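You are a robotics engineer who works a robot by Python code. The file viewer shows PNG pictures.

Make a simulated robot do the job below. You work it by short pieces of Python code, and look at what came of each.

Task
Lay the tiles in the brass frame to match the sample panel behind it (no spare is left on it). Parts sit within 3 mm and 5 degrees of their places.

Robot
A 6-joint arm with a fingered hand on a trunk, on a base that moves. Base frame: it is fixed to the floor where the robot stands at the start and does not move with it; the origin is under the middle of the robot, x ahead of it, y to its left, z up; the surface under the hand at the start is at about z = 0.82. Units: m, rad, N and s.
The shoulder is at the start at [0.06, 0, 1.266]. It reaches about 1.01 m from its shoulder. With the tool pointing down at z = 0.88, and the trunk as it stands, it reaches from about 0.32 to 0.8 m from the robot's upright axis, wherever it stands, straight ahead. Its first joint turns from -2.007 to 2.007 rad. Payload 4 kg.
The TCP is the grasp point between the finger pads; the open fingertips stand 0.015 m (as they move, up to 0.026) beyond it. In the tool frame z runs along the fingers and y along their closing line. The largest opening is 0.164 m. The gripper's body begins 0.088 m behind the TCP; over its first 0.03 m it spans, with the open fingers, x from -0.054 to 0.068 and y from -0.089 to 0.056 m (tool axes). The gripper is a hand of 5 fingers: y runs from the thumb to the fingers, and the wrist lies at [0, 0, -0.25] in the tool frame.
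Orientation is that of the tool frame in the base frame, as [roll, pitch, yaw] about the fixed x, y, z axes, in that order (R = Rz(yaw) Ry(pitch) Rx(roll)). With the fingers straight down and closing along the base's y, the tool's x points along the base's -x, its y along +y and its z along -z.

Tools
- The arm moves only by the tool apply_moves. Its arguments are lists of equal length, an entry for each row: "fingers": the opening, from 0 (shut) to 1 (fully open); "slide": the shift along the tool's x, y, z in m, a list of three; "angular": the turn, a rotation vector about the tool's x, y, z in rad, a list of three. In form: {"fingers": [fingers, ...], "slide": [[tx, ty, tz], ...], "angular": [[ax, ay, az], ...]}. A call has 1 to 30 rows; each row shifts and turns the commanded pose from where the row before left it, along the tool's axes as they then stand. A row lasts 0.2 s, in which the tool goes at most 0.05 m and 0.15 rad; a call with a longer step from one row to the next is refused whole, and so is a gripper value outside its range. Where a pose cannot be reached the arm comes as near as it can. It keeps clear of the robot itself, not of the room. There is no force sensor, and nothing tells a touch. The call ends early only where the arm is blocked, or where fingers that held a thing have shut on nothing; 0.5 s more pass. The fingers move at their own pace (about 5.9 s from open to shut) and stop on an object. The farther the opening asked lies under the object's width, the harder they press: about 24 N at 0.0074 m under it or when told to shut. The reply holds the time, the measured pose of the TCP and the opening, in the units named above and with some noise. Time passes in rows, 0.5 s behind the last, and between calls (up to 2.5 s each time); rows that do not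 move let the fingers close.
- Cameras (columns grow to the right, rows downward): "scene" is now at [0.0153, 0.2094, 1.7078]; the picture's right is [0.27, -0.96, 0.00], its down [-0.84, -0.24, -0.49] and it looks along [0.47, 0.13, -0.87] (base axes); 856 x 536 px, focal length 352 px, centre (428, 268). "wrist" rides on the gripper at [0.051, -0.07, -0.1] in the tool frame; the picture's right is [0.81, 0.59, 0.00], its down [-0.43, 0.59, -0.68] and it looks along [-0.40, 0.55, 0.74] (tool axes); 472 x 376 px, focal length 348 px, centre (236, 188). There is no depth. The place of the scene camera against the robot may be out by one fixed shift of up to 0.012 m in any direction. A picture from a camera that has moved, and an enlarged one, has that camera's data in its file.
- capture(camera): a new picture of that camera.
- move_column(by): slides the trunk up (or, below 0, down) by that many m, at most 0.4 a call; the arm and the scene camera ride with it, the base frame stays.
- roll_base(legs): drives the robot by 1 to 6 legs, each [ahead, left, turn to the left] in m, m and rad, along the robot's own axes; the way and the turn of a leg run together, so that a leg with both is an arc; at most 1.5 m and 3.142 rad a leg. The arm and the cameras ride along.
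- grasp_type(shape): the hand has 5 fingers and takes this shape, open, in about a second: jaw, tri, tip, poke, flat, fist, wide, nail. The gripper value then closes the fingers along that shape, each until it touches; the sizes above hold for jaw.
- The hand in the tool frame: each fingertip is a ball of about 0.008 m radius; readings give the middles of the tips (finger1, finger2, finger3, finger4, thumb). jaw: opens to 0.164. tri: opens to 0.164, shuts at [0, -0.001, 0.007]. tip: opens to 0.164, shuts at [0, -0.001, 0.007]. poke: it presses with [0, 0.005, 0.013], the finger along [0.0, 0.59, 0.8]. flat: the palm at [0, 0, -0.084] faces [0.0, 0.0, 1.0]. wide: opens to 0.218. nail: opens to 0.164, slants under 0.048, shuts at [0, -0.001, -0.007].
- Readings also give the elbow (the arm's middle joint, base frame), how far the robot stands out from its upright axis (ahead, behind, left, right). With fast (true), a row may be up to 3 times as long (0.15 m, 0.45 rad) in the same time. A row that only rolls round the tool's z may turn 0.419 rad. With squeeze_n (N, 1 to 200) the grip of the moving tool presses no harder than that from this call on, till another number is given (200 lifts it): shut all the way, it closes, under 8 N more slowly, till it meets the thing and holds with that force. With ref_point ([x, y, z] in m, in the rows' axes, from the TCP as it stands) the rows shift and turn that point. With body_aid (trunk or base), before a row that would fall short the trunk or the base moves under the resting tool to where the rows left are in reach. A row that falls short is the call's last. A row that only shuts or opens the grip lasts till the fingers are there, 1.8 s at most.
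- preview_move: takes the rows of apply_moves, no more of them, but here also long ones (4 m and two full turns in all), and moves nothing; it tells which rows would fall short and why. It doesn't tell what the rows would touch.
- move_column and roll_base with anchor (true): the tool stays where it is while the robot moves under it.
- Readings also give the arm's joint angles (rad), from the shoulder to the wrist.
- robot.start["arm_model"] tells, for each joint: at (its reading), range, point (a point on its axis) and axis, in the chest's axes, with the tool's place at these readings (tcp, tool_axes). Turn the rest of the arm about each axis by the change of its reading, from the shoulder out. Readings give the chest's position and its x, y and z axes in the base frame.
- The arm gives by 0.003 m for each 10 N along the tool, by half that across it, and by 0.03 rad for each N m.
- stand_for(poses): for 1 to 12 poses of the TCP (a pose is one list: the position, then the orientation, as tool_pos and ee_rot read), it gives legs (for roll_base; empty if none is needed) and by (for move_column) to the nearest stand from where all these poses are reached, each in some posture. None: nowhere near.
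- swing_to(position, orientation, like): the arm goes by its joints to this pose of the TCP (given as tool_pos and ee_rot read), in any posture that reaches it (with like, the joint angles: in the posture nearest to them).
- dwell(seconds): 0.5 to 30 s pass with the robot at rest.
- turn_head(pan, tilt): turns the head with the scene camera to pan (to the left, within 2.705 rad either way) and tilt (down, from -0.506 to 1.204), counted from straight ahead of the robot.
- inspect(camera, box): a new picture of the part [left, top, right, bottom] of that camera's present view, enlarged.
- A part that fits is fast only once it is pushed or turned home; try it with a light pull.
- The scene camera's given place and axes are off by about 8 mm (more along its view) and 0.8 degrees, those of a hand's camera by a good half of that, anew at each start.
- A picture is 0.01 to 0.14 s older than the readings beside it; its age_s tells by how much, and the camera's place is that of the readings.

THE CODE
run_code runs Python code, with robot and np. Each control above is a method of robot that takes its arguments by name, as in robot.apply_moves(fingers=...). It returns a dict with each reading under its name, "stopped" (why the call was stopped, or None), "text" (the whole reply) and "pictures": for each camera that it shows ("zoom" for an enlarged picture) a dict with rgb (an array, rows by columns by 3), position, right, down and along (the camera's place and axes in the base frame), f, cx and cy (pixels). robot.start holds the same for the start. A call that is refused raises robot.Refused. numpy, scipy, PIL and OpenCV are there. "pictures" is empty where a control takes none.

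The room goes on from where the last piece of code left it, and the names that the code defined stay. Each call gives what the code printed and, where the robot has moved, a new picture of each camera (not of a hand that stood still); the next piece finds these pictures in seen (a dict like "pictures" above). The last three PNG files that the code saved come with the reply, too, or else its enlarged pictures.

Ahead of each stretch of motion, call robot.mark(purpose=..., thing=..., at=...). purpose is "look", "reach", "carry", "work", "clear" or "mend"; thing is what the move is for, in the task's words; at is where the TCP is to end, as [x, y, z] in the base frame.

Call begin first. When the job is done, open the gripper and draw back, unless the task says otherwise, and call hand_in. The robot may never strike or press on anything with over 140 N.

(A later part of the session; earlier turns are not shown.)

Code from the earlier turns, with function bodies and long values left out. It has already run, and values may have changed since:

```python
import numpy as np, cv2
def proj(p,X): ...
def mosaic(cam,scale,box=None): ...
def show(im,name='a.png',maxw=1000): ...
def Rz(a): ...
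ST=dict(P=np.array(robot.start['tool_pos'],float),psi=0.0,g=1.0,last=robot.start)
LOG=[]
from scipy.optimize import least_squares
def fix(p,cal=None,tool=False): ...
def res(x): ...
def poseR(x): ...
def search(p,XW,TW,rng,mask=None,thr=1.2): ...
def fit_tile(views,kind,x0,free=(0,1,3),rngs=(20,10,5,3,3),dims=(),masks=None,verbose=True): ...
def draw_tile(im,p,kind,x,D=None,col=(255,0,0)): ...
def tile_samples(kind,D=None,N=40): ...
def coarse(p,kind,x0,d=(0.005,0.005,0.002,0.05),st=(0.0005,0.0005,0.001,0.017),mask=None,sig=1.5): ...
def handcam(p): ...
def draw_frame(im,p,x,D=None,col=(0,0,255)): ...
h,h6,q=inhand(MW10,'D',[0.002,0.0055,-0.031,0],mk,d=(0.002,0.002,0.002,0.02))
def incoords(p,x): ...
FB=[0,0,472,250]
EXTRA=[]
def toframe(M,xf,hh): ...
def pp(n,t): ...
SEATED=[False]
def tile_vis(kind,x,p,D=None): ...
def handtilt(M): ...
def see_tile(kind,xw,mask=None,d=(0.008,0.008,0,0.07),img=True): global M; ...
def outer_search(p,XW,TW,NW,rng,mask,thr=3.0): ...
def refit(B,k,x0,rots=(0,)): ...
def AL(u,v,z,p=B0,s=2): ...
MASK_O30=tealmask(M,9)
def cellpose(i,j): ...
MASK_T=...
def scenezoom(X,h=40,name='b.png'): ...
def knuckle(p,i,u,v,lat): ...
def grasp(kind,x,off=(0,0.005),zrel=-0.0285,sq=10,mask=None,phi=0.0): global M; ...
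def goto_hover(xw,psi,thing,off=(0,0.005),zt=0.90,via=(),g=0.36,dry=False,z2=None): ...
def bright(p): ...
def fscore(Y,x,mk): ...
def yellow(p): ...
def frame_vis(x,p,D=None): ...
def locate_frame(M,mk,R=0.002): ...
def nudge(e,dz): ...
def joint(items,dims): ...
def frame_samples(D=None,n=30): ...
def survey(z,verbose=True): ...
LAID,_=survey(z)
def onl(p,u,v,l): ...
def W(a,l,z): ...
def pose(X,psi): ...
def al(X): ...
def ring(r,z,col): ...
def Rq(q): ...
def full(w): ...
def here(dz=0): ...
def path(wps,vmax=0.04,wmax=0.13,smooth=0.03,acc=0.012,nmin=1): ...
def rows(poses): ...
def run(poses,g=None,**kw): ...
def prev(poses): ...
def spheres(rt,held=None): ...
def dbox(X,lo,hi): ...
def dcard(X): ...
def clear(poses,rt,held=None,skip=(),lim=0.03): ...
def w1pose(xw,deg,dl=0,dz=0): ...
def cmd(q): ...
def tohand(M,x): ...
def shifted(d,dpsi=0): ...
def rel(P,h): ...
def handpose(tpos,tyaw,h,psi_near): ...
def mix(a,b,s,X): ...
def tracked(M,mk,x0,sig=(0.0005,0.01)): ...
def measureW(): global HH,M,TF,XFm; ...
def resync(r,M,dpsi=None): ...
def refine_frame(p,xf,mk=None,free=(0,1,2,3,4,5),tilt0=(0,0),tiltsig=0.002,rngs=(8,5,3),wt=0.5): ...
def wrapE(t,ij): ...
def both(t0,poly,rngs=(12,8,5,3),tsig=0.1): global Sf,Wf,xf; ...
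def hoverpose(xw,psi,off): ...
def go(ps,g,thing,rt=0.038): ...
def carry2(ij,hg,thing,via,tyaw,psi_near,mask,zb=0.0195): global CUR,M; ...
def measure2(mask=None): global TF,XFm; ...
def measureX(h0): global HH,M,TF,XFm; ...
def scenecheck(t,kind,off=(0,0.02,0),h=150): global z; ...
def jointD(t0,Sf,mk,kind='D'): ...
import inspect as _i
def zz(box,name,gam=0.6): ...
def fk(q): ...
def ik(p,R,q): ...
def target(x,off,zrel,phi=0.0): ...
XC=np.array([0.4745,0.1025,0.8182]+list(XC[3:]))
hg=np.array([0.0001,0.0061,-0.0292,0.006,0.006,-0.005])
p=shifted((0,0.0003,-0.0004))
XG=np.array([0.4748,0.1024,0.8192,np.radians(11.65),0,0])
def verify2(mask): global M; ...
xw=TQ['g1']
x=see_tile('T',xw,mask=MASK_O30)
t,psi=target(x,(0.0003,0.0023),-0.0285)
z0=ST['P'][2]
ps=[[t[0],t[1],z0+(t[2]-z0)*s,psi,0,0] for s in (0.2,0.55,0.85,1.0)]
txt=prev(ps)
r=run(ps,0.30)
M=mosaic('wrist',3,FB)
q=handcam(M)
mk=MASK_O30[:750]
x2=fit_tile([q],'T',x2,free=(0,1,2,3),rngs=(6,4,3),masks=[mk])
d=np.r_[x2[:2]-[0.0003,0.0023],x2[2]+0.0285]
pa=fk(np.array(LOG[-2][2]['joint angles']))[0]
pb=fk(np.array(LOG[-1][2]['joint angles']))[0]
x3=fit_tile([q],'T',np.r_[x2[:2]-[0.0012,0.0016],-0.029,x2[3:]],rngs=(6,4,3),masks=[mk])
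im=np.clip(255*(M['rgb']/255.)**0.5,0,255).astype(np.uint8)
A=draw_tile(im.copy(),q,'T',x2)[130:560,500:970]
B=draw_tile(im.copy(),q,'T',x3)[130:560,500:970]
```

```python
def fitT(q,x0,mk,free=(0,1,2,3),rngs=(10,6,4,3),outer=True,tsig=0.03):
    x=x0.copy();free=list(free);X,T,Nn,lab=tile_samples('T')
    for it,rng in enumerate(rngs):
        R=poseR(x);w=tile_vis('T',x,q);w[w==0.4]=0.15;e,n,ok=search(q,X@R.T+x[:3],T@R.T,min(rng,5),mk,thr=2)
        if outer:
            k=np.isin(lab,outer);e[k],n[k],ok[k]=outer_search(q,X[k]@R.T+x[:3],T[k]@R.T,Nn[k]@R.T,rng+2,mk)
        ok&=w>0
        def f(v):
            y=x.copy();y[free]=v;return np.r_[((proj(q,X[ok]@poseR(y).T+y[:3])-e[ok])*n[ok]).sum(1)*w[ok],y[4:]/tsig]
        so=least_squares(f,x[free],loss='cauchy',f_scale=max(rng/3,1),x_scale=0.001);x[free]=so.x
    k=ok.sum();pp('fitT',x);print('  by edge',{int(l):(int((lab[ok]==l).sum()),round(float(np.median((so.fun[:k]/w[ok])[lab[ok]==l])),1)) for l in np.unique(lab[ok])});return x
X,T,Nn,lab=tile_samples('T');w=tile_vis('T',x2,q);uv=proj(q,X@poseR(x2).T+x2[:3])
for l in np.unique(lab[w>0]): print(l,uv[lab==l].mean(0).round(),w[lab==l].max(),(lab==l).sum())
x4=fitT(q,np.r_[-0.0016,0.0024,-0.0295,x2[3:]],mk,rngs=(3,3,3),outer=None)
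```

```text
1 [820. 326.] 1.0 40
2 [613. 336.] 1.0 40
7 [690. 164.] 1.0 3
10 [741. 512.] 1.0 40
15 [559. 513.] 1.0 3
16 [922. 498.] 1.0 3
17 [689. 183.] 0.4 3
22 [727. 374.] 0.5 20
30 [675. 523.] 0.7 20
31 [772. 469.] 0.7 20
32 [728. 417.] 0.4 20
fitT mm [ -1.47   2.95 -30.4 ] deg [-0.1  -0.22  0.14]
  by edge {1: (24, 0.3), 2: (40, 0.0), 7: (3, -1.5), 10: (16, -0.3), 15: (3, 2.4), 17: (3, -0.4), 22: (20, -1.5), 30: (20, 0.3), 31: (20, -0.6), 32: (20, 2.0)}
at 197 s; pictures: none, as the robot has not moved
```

```python
p=np.array(here());p[:3]+=Rz(ST['psi'])@[-0.0016,0.0004,-0.0014]
r=run([p,p],[0.30,0.0],squeeze_n=10);print(r['fingertips'])
M=mosaic('wrist',3,FB);mk=MASK_T[:750];q=handcam(M)
h=coarse(q,'T',[0.0003,0.0023,-0.0303,0],d=(0.004,0.004,0,0.07),mask=mk);h=np.r_[h,0,0][:6];hg=fitT(q,h,mk,free=(0,1,3),outer=[2]);h4=fitT(q,hg,mk,rngs=(4,3,3),outer=None)
im=np.clip(255*(M['rgb']/255.)**0.5,0,255).astype(np.uint8)
show(cv2.resize(np.hstack([draw_tile(im.copy(),q,'T',hg)[130:560,500:970],im[130:560,500:970]]),None,fx=1.7,fy=1.7),'a.png',1600)
for k in range(len(LOG)):
    P,psi_,rr=LOG[k]
    if rr['opening']<0.02: print(k,P.round(3),round(psi_,2),rr['opening'],(np.array(rr['fingertips'])*1000).round(1).tolist())
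```

```text
t 199.5 stop None pos [0.5144 1.0924 0.8487] cmd [0.5153 1.0912 0.8421] psi -1.2676 cmd -1.2704 zax [ 0.0085  0.0016 -1.    ] open 0.0144
 q [-0.527, 1.115, 0.0, 1.333, -0.002, 0.684, 0.417] chest [-0.0135, 0.6701, 1.2663]
[[0.0114, -0.0062, 0.0051], [0.0073, 0.0099, 0.0045], [-0.0061, 0.0101, 0.0045], [-0.0135, -0.0074, 0.005], [0.0002, -0.0099, 0.0059]]
fitT mm [  1.84   2.85 -30.3 ] deg [-0.99  0.    0.  ]
  by edge {1: (14, -0.0), 2: (22, 0.0), 7: (1, 2.3), 17: (3, -1.6)}
fitT mm [  4.13   5.22 -39.04] deg [-1.13  0.    0.  ]
  by edge {1: (15, -0.0), 2: (23, -0.0), 7: (2, 1.8), 17: (3, -2.0), 22: (1, -0.3)}
23 [0.609 0.417 0.847] 0.39 0.0136 [[12.3, -5.4, 6.1], [7.0, 9.9, 5.5], [-8.0, 9.5, 5.6], [-14.7, -5.8, 5.1], [-0.5, -10.3, 4.6]]
24 [0.395 0.047 0.868] 0.21 0.0127 [[12.5, -6.3, 5.8], [6.9, 9.3, 4.8], [-8.0, 9.5, 5.6], [-12.7, -6.7, 5.2], [-0.2, -7.6, 3.2]]
25 [0.395 0.047 0.86 ] 0.21 0.0127 [[12.5, -6.3, 5.8], [6.9, 9.3, 4.8], [-8.0, 8.6, 5.0], [-12.7, -6.7, 5.2], [-0.2, -7.6, 3.2]]
33 [ 0.745 -0.102  0.847] -0.81 0.013 [[8.8, -1.8, 4.6], [10.3, 12.4, 6.3], [-8.3, 10.5, 4.3], [-12.6, -3.8, 6.1], [-0.7, -11.8, 5.9]]
34 [ 0.745 -0.102  0.863] -0.81 0.0121 [[7.8, -2.0, 5.9], [8.8, 10.0, 5.8], [-8.3, 11.1, 5.9], [-12.6, -3.8, 6.1], [-0.2, -10.2, 4.6]]
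35 [0.57  0.082 0.868] 1.44 0.0121 [[7.8, -2.0, 5.9], [8.8, 10.0, 5.8], [-8.3, 11.1, 5.9], [-12.6, -3.8, 6.1], [-0.2, -10.2, 4.6]]
36 [0.566 0.083 0.866] 1.46 0.0121 [[7.8, -2.0, 5.9], [8.8, 10.0, 5.8], [-8.3, 11.1, 5.9], [-12.6, -3.8, 6.1], [-0.2, -10.2, 4.6]]
37 [0.566 0.083 0.86 ] 1.46 0.012 [[7.8, -2.0, 5.9], [8.8, 10.0, 5.8], [-8.4, 9.6, 5.3], [-12.6, -3.8, 6.1], [-0.2, -10.2, 4.6]]
52 [0.702 0.839 0.845] -1.95 0.0135 [[14.0, -3.9, 5.9], [5.9, 7.7, 5.3], [-7.3, 10.9, 6.2], [-11.9, -4.4, 6.1], [0.0, -11.7, 4.1]]
53 [0.697 0.856 0.871] -1.95 0.0126 [[12.6, -4.0, 6.3], [5.2, 6.8, 5.1], [-6.0, 9.7, 6.7], [-11.5, -4.0, 6.4], [-0.3, -13.7, 5.4]]
54 [0.55  0.154 0.871] -0.47 0.0142 [[12.6, -4.0, 6.3], [5.7, 7.1, 3.7], [-6.0, 9.7, 6.7], [-11.6, -5.5, 5.6], [-0.3, -13.7, 5.4]]
55 [0.552 0.157 0.869] -0.46 0.0142 [[12.6, -4.0, 6.3], [5.7, 7.1, 3.7], [-6.0, 9.7, 6.7], [-11.6, -5.5, 5.6], [-0.3, -13.7, 5.4]]
56 [0.552 0.156 0.86 ] -0.47 0.0132 [[13.3, -2.6, 5.9], [6.3, 5.6, 3.8], [-4.3, 10.5, 6.0], [-11.2, -4.5, 6.0], [-0.3, -13.7, 5.4]]
57 [0.55  0.156 0.86 ] -0.47 0.0142 [[13.5, -2.8, 5.4], [2.2, 1.1, 1.1], [-5.5, 9.7, 4.8], [-11.2, -4.5, 6.0], [0.1, -11.9, 4.7]]
78 [0.515 1.091 0.842] -1.27 0.0144 [[11.4, -6.2, 5.1], [7.3, 9.9, 4.5], [-6.1, 10.1, 4.5], [-13.5, -7.4, 5.0], [0.2, -9.9, 5.9]]
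at 199 s; pictures: scene, wrist, a.png
```

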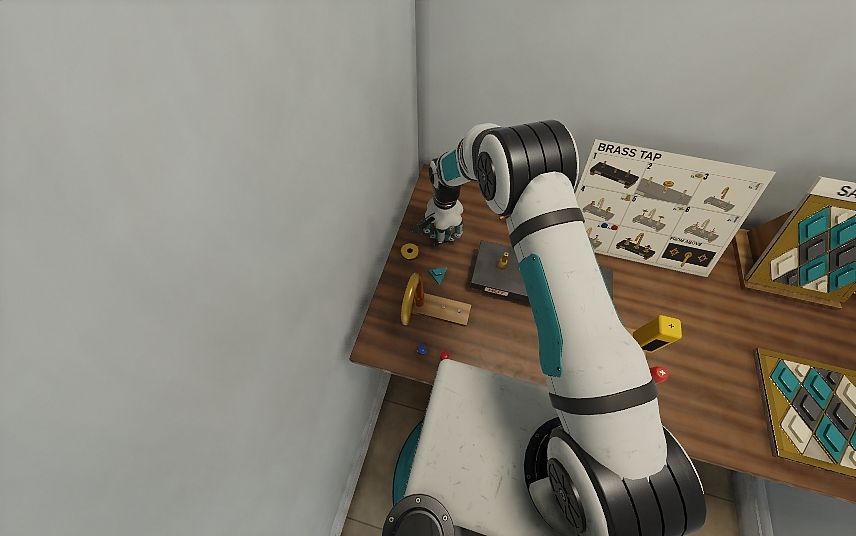

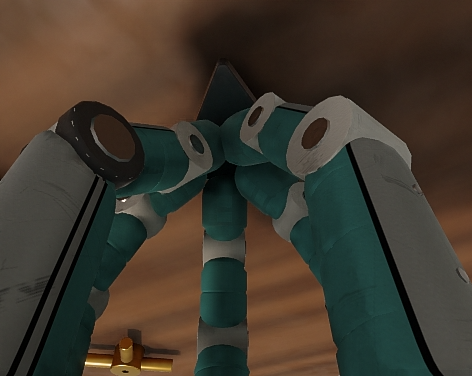

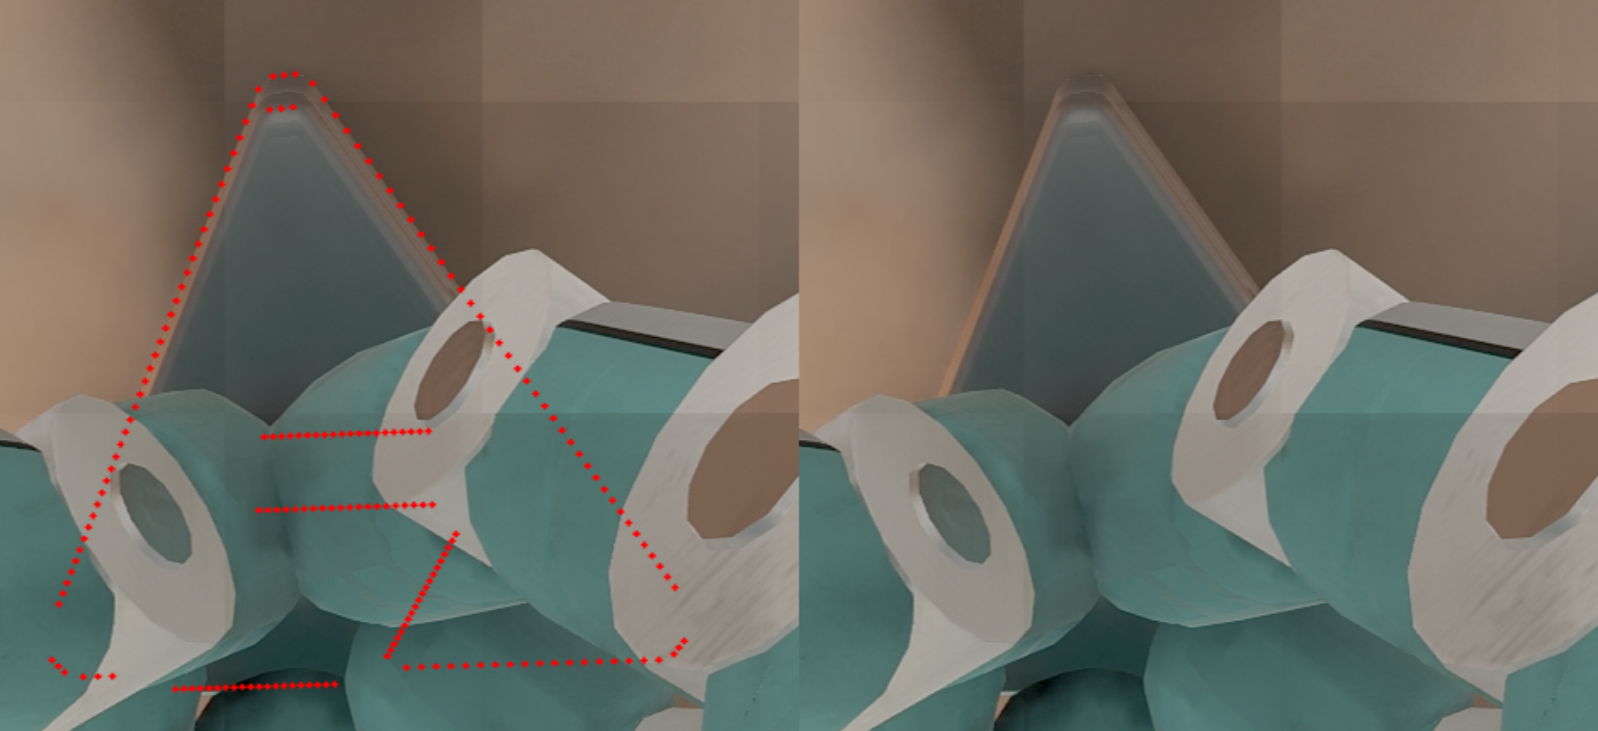

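```python
hg=np.array([0.0016,0.0026,-0.0298,-0.015,0,0]);a=np.array(here());ij=(-2,1);thing='grey triangle tile'
CUR=dict(ij=ij,kind='T',hg=hg,thing=thing);c=cellpose(*ij);print(c)
XC[:3]=[0.4735,0.1020,0.8182]
t=handpose(XC[:3]+Rz(0.2)@[c[0],c[1],0.0195],0.2+0.006,hg+[0,0,-0.0008,0,0,0],0.2)
lift=[here(d) for d in (0.003,0.008,0.015,0.022)];ST['P']=np.array(lift[-1][:3])
via=[(0,np.r_[a[:2],0.93]),(0.03,W(0.72,0.95,0.995)),(0.25,W(0.71,0.79,1.01)),(0.7,W(0.665,0.37,1.0)),(0.97,W(0.42,0.075,0.935))]
ps=path([mix(a,t,s,X) for s,X in via]+[mix(a,t,1,np.r_[t[:2],0.91]),t],vmax=0.035,acc=0.007,smooth=0.08);ST['P']=a[:3].copy()
cl=clear(ps,0.022,held=0.035,lim=0.06);txt=prev(np.vstack([lift,ps]));print(len(ps),txt[:300],cl,t)
assert txt.startswith('every') and min(v[0] for k,v in cl.items() if k!='frame')>20
robot.mark(purpose='carry',thing=thing,at=[float(t[0]),float(t[1]),0.860])
r=run(lift,0.0);print(r['fingertips'])
M=mosaic('wrist',3,FB);q=handcam(M);hl=fitT(q,hg,MASK_T[:750],free=(0,1,3),outer=[1,2])
im=np.clip(255*(M['rgb']/255.)**0.5,0,255).astype(np.uint8)
show(cv2.resize(np.hstack([draw_tile(im.copy(),q,'T',hl)[130:560,500:970],im[130:560,500:970]]),None,fx=1.7,fy=1.7),'b.png',1600)
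assert np.abs(hl[:2]-hg[:2]).max()<0.003 and r['opening']>0.009 and min(f[2] for f in r['fingertips'])>0.002
r=run(ps,0.0);print(r['fingertips'])
M=mosaic('wrist',3,[0,0,472,300]);show(bright(M)[:720],'a.png',1416)
```

```text
[-0.0875  0.035   0.01    0.      0.      0.    ]
39 every row is in reach
fingertips at the last pose, as now bent (base frame): [[0.37, 0.108, 0.866], [0.371, 0.124, 0.866], [0.385, 0.128, 0.866], [0.395, 0.112, 0.866], [0.383, 0.107, 0.866]] {'tap': (57.4, 0), 'wallL': (55.4, 4), 'stemL': (38.6, 5), 'stemR': (31.7, 5), 'frame': (1.3, 5)} [0.3798 0.116  0.8683 0.221  0.     0.    ]
t 200.7 stop None pos [0.5141 1.0925 0.8677] cmd [0.5153 1.0912 0.8641] psi -1.2676 cmd -1.2704 zax [ 0.0034  0.0011 -1.    ] open 0.0137
 q [-0.529, 1.072, 0.0, 1.36, -0.002, 0.703, 0.419] chest [-0.013, 0.6705, 1.2661]
[[0.0114, -0.0062, 0.0051], [0.0073, 0.0099, 0.0045], [-0.0061, 0.0101, 0.0045], [-0.0128, -0.0066, 0.0051], [-0.0002, -0.0101, 0.0044]]
fitT mm [  1.69   2.17 -29.8 ] deg [-1.35  0.    0.  ]
  by edge {1: (14, -0.3), 2: (17, -0.1), 7: (3, -0.7), 17: (3, -1.6)}
t 210.0 stop None pos [0.3814 0.1156 0.8727] cmd [0.3798 0.116  0.8683] psi 0.2186 cmd 0.2210 zax [ 0.0027 -0.0031 -1.    ] open 0.0137
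 q [1.227, 1.14, 0.0, 1.208, 0.002, 0.789, -2.826] chest [-0.0128, 0.6669, 1.2655]
[[0.0114, -0.0062, 0.0051], [0.0073, 0.0099, 0.0045], [-0.0061, 0.0101, 0.0045], [-0.0128, -0.0066, 0.0051], [0.0003, -0.0089, 0.0042]]
at 210 s; pictures: scene, wrist, b.png, a.png
```

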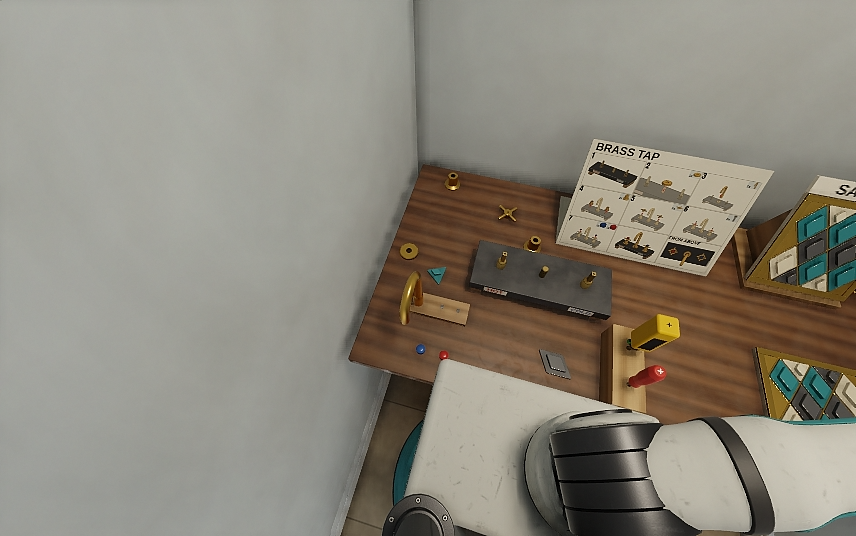

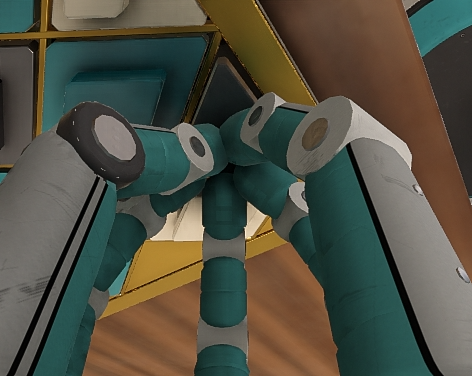

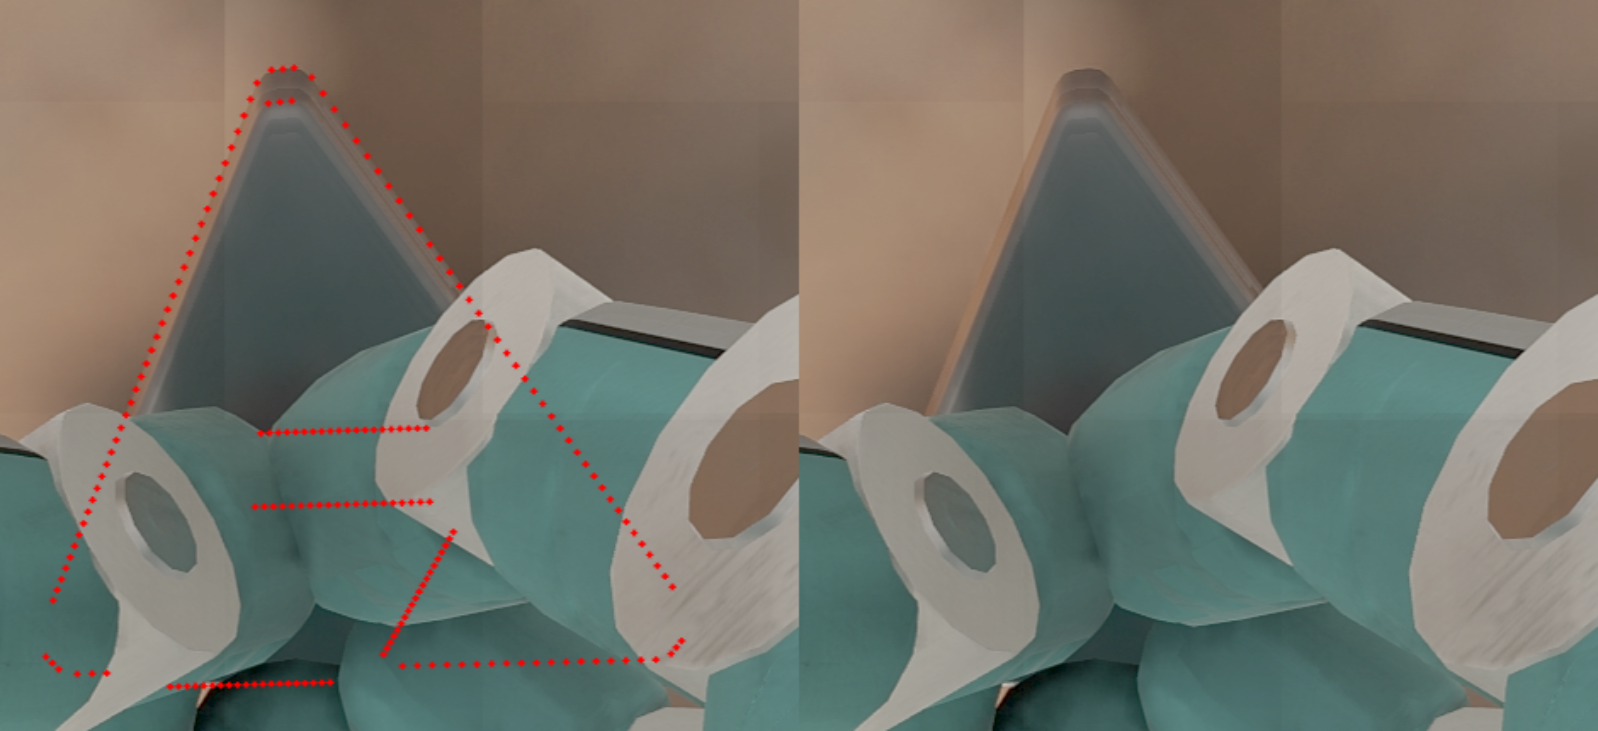

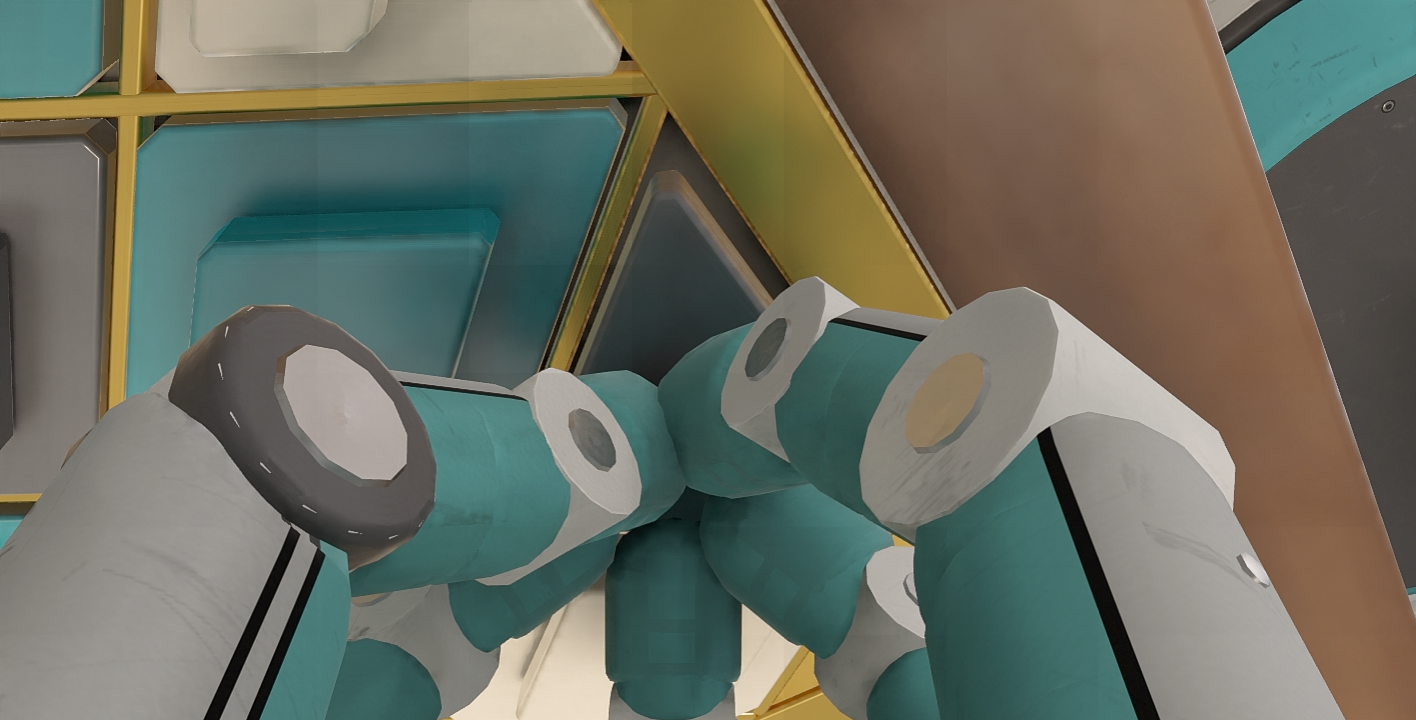

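```python
def measureT(h0,outer=None):
    global M,HH,XFm,TF
    M=mosaic('wrist',3,[0,0,472,300]);q=handcam(M);mk=MASK_T[:900]
    HH=fitT(q,h0,mk,free=(0,1,3),rngs=(4,3,3),outer=outer)
    EXTRA[:]=[('T',toframe(M,XG,HH))];res=[]
    for d in ([0,0,0],[0.0015,0,0.001],[-0.0015,0,0.001],[0,0.0015,-0.001],[0,-0.0015,0.002]):
        xf=refine_frame(fix(M),XG+np.r_[d,0,0,0],mk,rngs=(14,10,8,8,5,3));res.append(xf)
    EXTRA[:]=[];XFm=np.median(res,0);TF=toframe(M,XFm,HH);e=wrapE(TF,CUR['ij']);pp('ERR',e)
    im=bright(M);raw=im.copy();draw_frame(im,fix(M),XFm);draw_tile(im,q,'T',HH);Wf=incoords(fix(M),XFm);SEATED[0]=True
    for ij,t in LAID.items(): draw_tile(im,Wf,'D' if abs(ij[0])<2 else 'T',t,col=(255,0,255))
    SEATED[0]=False;show(im[:720],'a.png',1416);show(cv2.resize(np.hstack([im[60:420,520:860],raw[60:420,520:860]]),None,fx=2.2,fy=2.2),'b.png',1500);return e
e=measureT(hl)
```

```text
fitT mm [  1.72   2.05 -29.8 ] deg [-1.51  0.    0.  ]
  by edge {1: (14, 0.3), 2: (22, 0.1), 7: (3, -0.8), 17: (3, -1.9)}
 frame+ n 32/219 med 0.29 mm [476.18 101.84 820.04] deg [11.3  -0.15 -0.02]
 frame+ n 32/219 med 0.29 mm [476.18 101.84 820.04] deg [11.3  -0.15 -0.02]
 frame+ n 4/181 med 0.67 mm [475.21 102.86 820.83] deg [12.1  -0.04  0.04]
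 frame+ n 23/180 med 0.34 mm [476.01 102.52 819.69] deg [11.69 -0.07 -0.01]
 frame+ n 32/219 med 0.29 mm [476.18 101.84 820.04] deg [11.3  -0.15 -0.02]
ERR mm [ 0.57 -0.7  12.21] deg [-0.21  0.05 -0.12]
at 210 s; pictures: a.png, b.png
```

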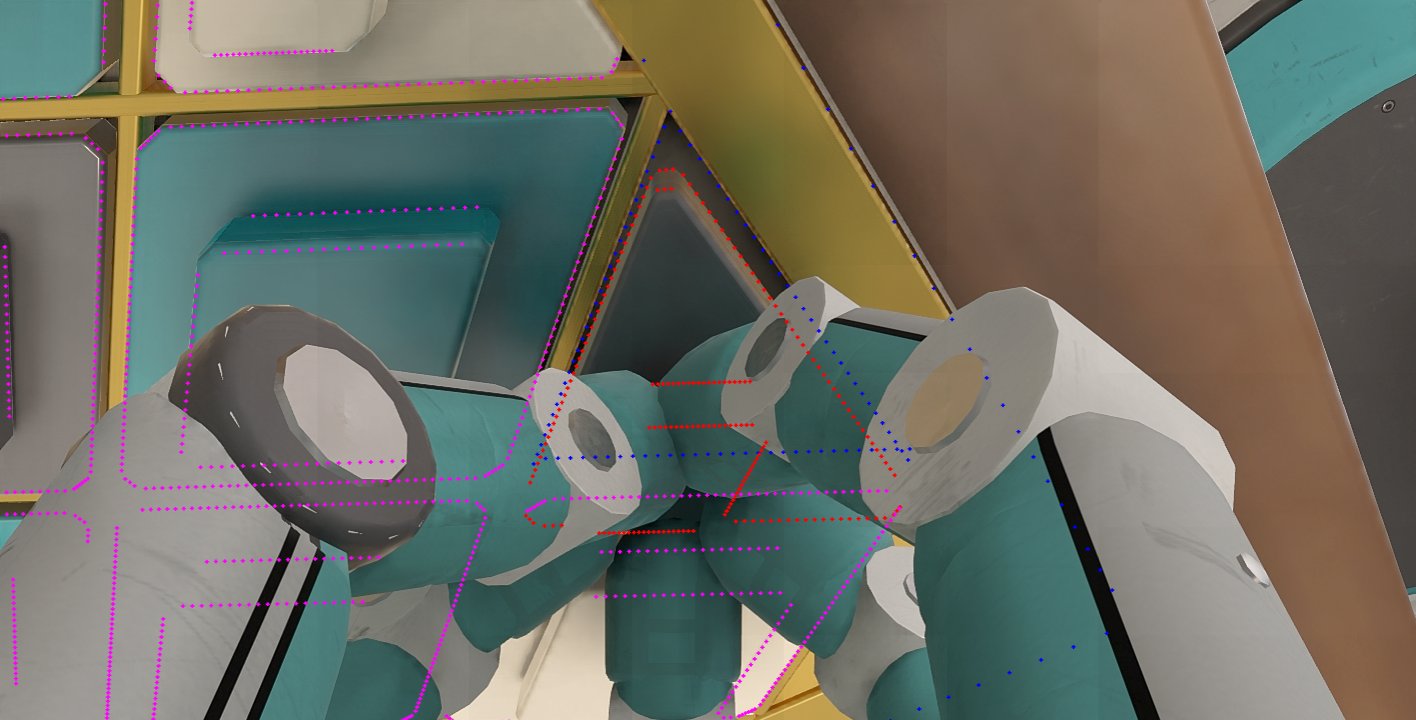

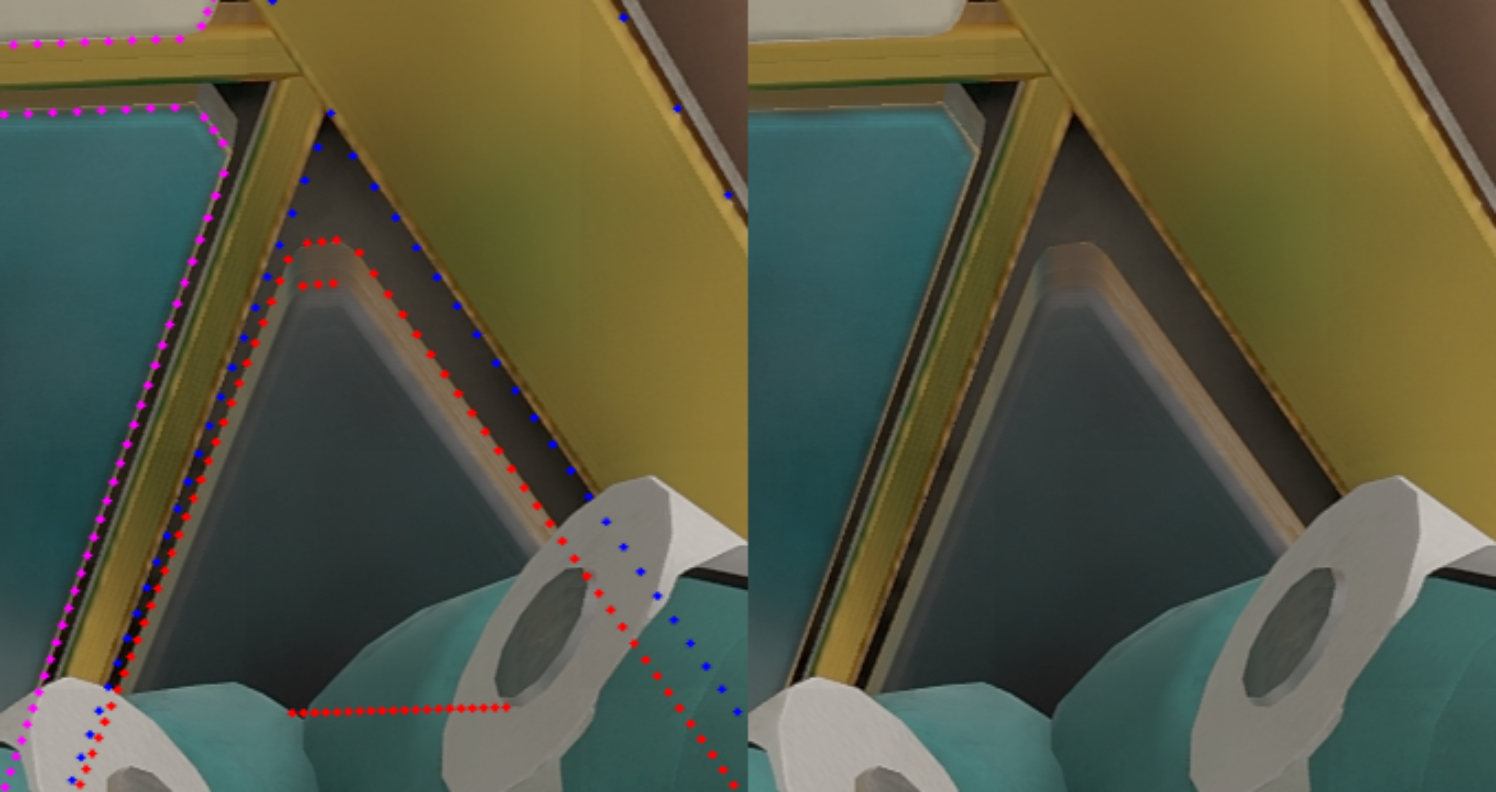

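```python
r=nudge(np.array([0.0006,-0.0003,0,-0.003,0,0]),-0.0053);print(r['fingertips']);XG=XFm.copy();XG[3:]=[np.radians(11.5),0,0];e=measureT(HH)
```

```text
t 210.7 stop None pos [0.3793 0.1156 0.8674] cmd [0.3792 0.1162 0.863 ] psi 0.2286 cmd 0.2240 zax [ 0.004  -0.0038 -1.    ] open 0.0137
 q [1.229, 1.147, 0.0, 1.206, 0.002, 0.782, -2.836] chest [-0.0128, 0.6669, 1.2655]
[[0.0114, -0.0062, 0.0051], [0.0073, 0.0099, 0.0045], [-0.0061, 0.0101, 0.0045], [-0.0128, -0.0066, 0.0051], [0.0003, -0.0089, 0.0042]]
fitT mm [  1.71   2.03 -29.8 ] deg [-1.5  0.   0. ]
  by edge {1: (14, 0.4), 2: (22, 0.1), 7: (3, -1.0), 17: (3, -1.8)}
 frame+ n 16/161 med 0.36 mm [476.26 102.2  820.1 ] deg [11.36 -0.07 -0.02]
 frame+ n 16/133 med 0.71 mm [476.22  99.87 823.08] deg [10.36 -0.1  -0.03]
 frame+ n 3/170 med 0.28 mm [473.48 100.5  821.93] deg [11.44  0.01  0.03]
 frame+ n 16/163 med 0.39 mm [476.26 102.19 820.07] deg [11.35 -0.07 -0.02]
 frame+ n 18/162 med 0.72 mm [474.78  98.54 823.09] deg [10.39 -0.12 -0.03]
ERR mm [-2.31  0.03  5.04] deg [ 0.32 -0.05 -0.18]
at 211 s; pictures: scene, wrist, a.png, b.png
```

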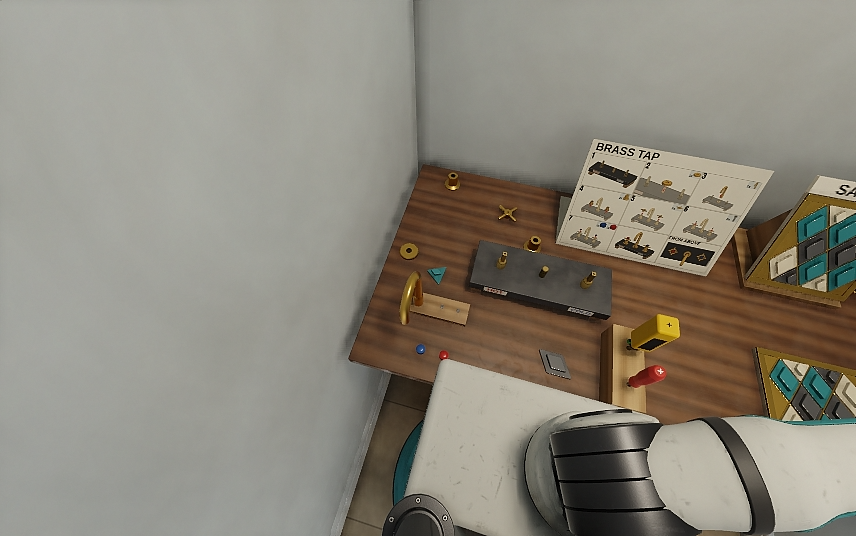

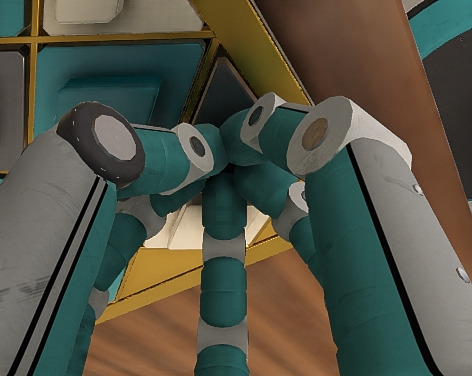

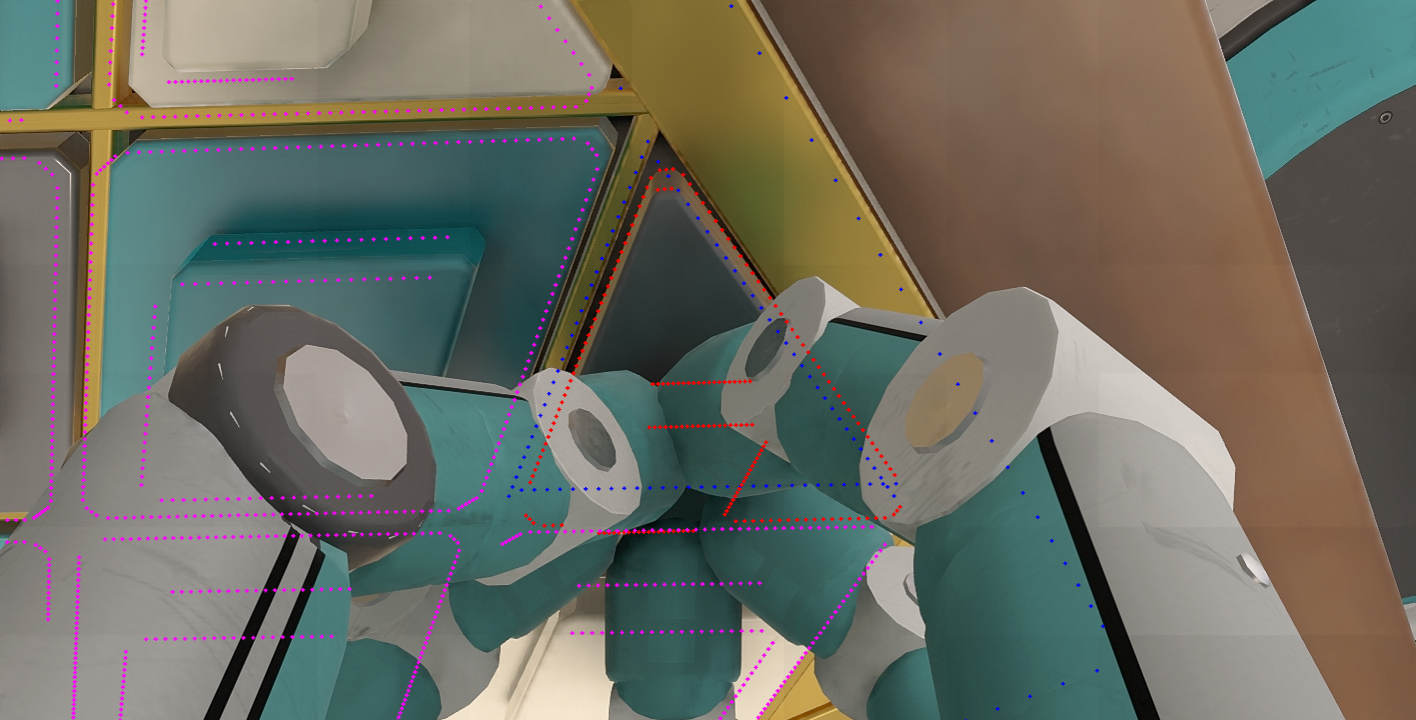

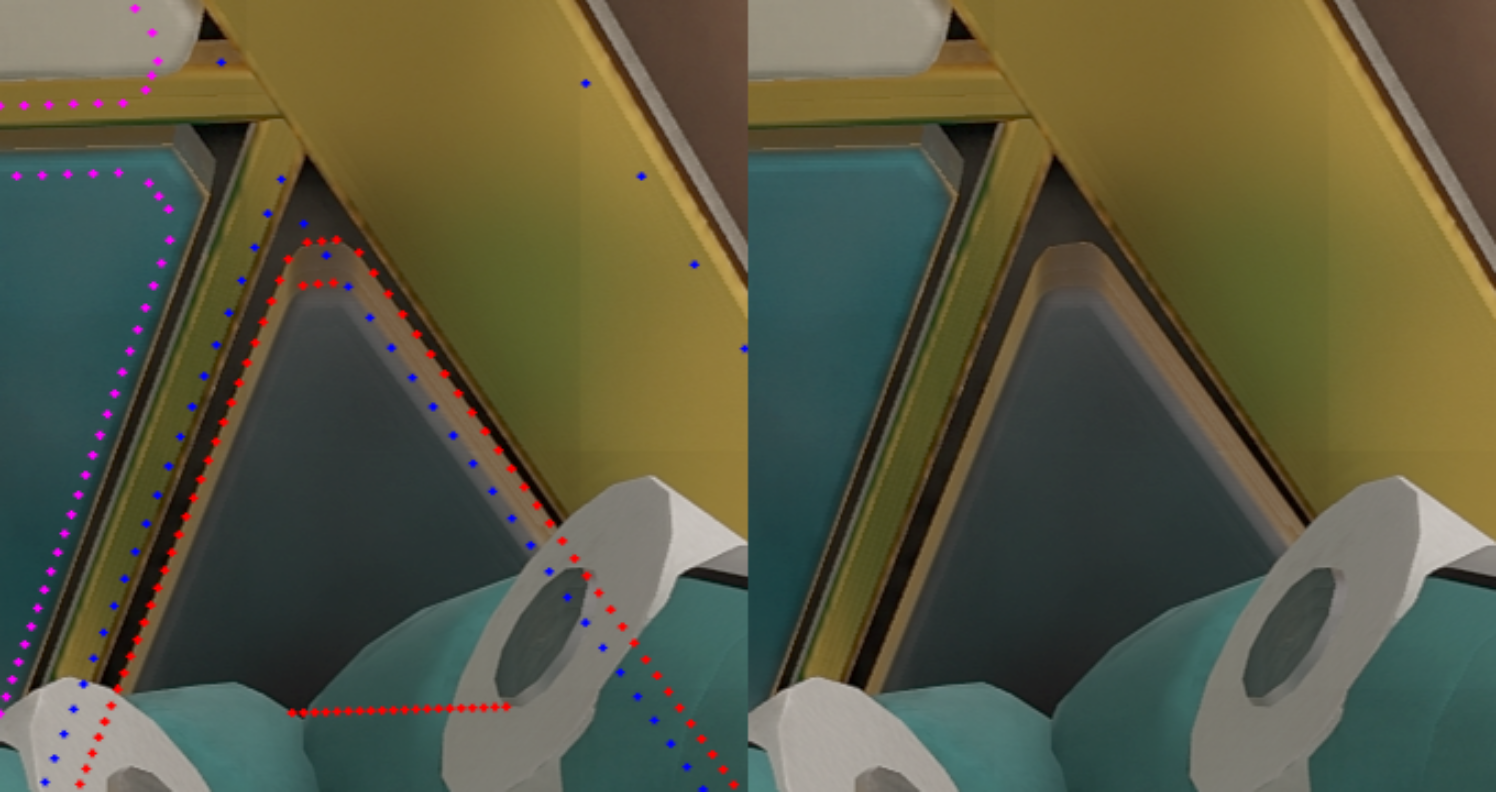

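```python
src=_i.getsource(refine_frame).replace('def refine_frame','def refine_q').replace("pp(' frame+ n %d/%d med %.2f'%(len(O[0][0]),len(X),np.median(np.abs(so.fun[:len(X)]))),x);return x","return int((np.abs(so.fun[:len(X)]/w)<1.0).sum()),x");exec(src)
def bestframe(M,mk):
    p=fix(M);res=[]
    for dx in (-0.0024,-0.0012,0,0.0012,0.0024):
        for dy in (-0.0024,-0.0012,0,0.0012,0.0024):
            try: res.append(refine_q(p,XG+np.r_[dx,dy,0,0,0,0],mk,free=(0,1,2,3),rngs=(12,8,5)))
            except Exception as ex: pass
    res.sort(key=lambda a:-a[0]);print([a for a,_ in res[:8]]);return refine_frame(p,res[0][1],mk,rngs=(8,5,3,3))
XG=np.array([0.4752,0.1022,0.8198,np.radians(11.55),0,0])
def measureT(h0,outer=None):
    global M,HH,XFm,TF
    M=mosaic('wrist',3,[0,0,472,300]);q=handcam(M);mk=MASK_T[:900]
    HH=fitT(q,h0,mk,free=(0,1,3),rngs=(4,3,3),outer=outer)
    EXTRA[:]=[('T',toframe(M,XG,HH))];XFm=bestframe(M,mk)
    EXTRA[:]=[];TF=toframe(M,XFm,HH);e=wrapE(TF,CUR['ij']);pp('ERR',e)
    im=bright(M);raw=im.copy();draw_frame(im,fix(M),XFm);draw_tile(im,q,'T',HH);Wf=incoords(fix(M),XFm);SEATED[0]=True
    for ij,t in LAID.items(): draw_tile(im,Wf,'D' if abs(ij[0])<2 else 'T',t,col=(255,0,255))
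    SEATED[0]=False;show(im[:720],'a.png',1416);show(cv2.resize(np.hstack([im[60:420,520:860],raw[60:420,520:860]]),None,fx=2.2,fy=2.2),'b.png',1500);return e
e=measureT(HH)
```

```text
fitT mm [  1.69   2.02 -29.8 ] deg [-1.48  0.    0.  ]
  by edge {1: (15, 0.4), 2: (22, 0.1), 7: (3, -1.1), 17: (3, -1.9)}
[148, 147, 146, 145, 144, 138, 133, 132]
 frame+ n 30/214 med 0.31 mm [474.53 100.52 820.19] deg [11.34 -0.12 -0.03]
ERR mm [-0.69 -0.35  6.8 ] deg [ 0.35  0.   -0.19]
at 211 s; pictures: a.png, b.png
```

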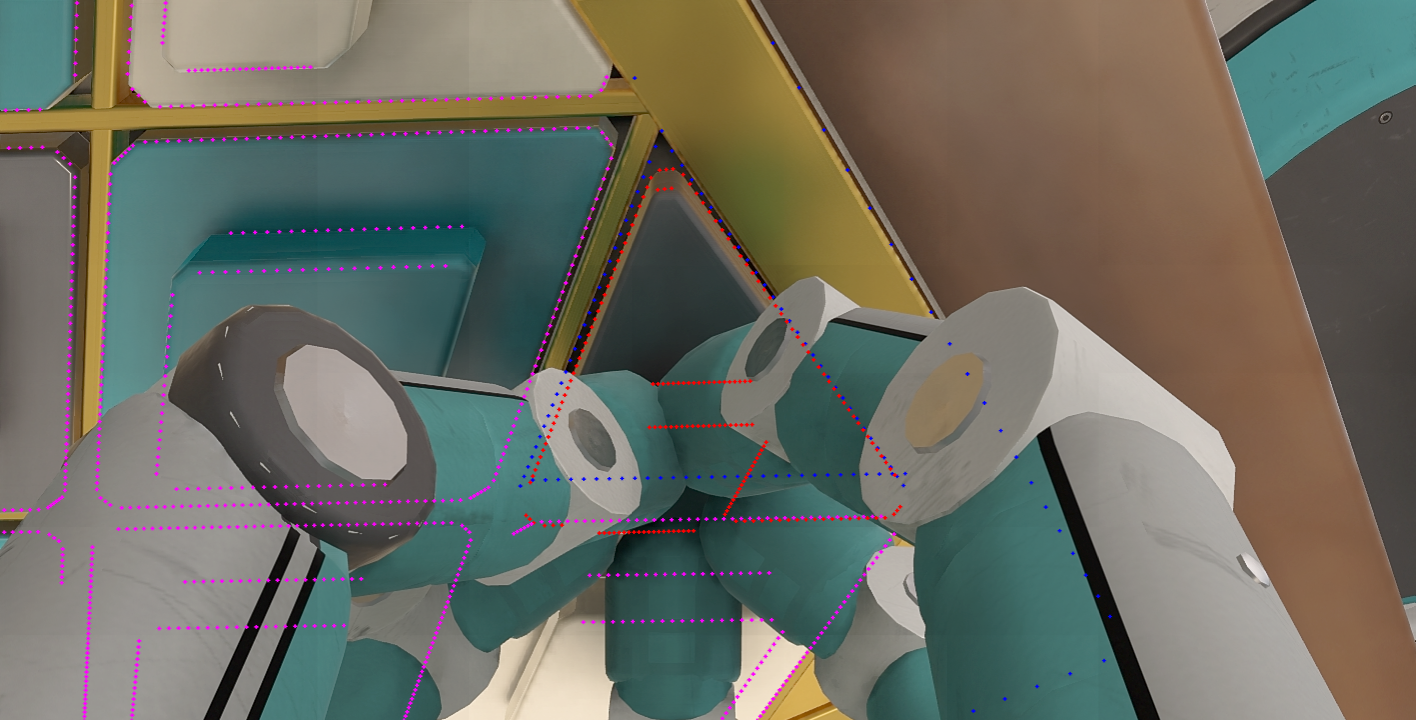

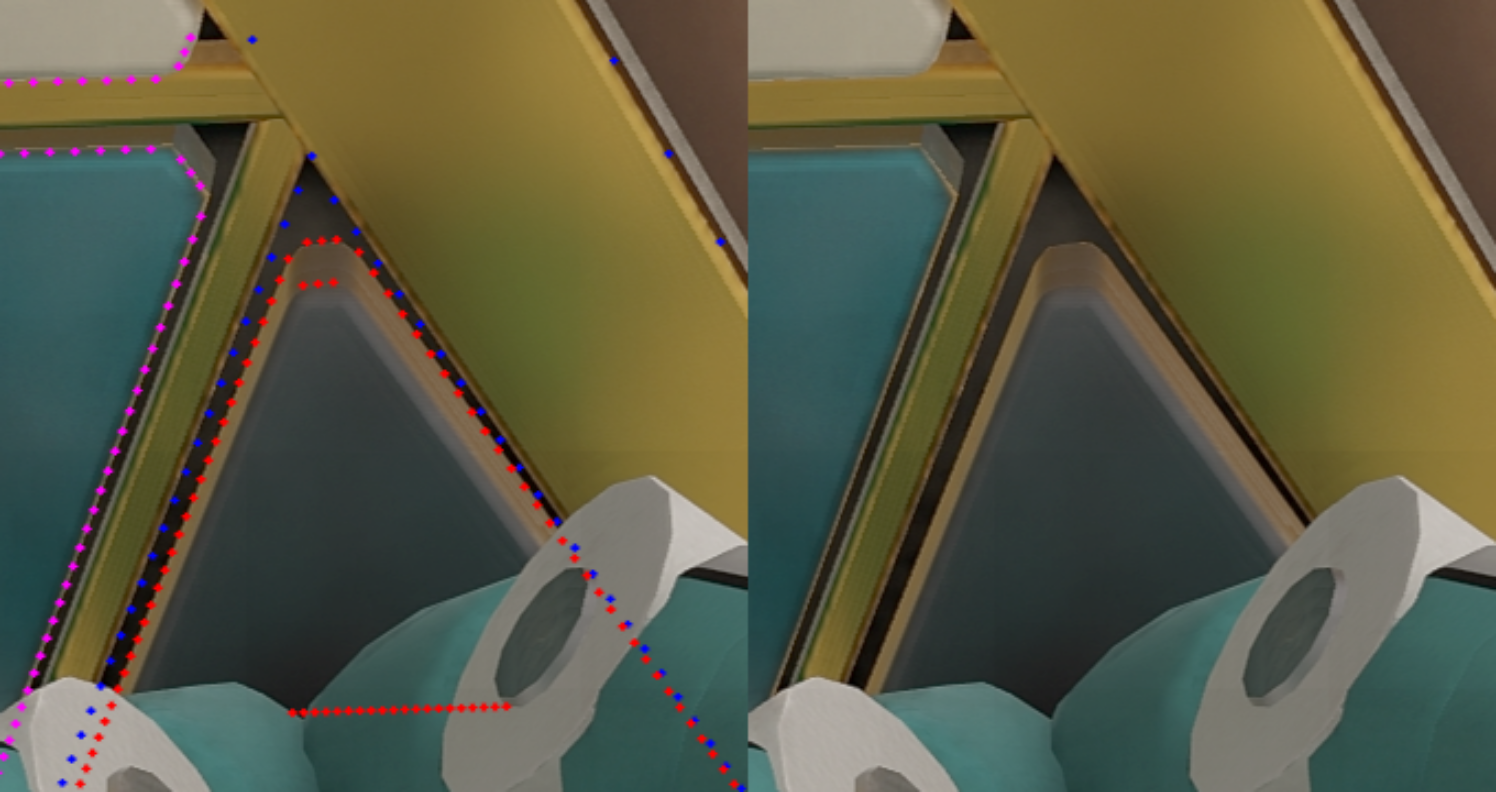

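```python
d=np.array([0.0006,0.0002,-0.0064]);ps=[shifted([d[0],d[1],d[2]*s],-0.003) for s in (0.06,0.2,0.5,0.8,1.0)]
r=run(ps,0.0);print(r['fingertips']);e=measureT(HH)
```

```text
t 212.1 stop None pos [0.38   0.1165 0.861 ] cmd [0.3797 0.1165 0.8566] psi 0.2286 cmd 0.2210 zax [ 0.004  -0.0038 -1.    ] open 0.0137
 q [1.225, 1.161, 0.0, 1.196, 0.0, 0.78, -2.833] chest [-0.0129, 0.667, 1.2655]
[[0.0114, -0.0062, 0.0051], [0.0073, 0.0099, 0.0045], [-0.0061, 0.0101, 0.0045], [-0.0133, -0.0077, 0.0048], [0.0003, -0.0089, 0.0042]]
fitT mm [  1.48   2.25 -29.8 ] deg [-1.47  0.    0.  ]
  by edge {1: (14, -0.1), 2: (22, -0.0), 7: (3, 0.2), 17: (3, -1.8)}
[116, 114, 112, 111, 109, 96, 94, 94]
 frame+ n 37/231 med 0.40 mm [474.3  101.99 820.87] deg [11.28 -0.24 -0.02]
ERR mm [ 0.84 -0.26  0.68] deg [ 0.41  0.04 -0.16]
at 212 s; pictures: scene, wrist, a.png, b.png
```

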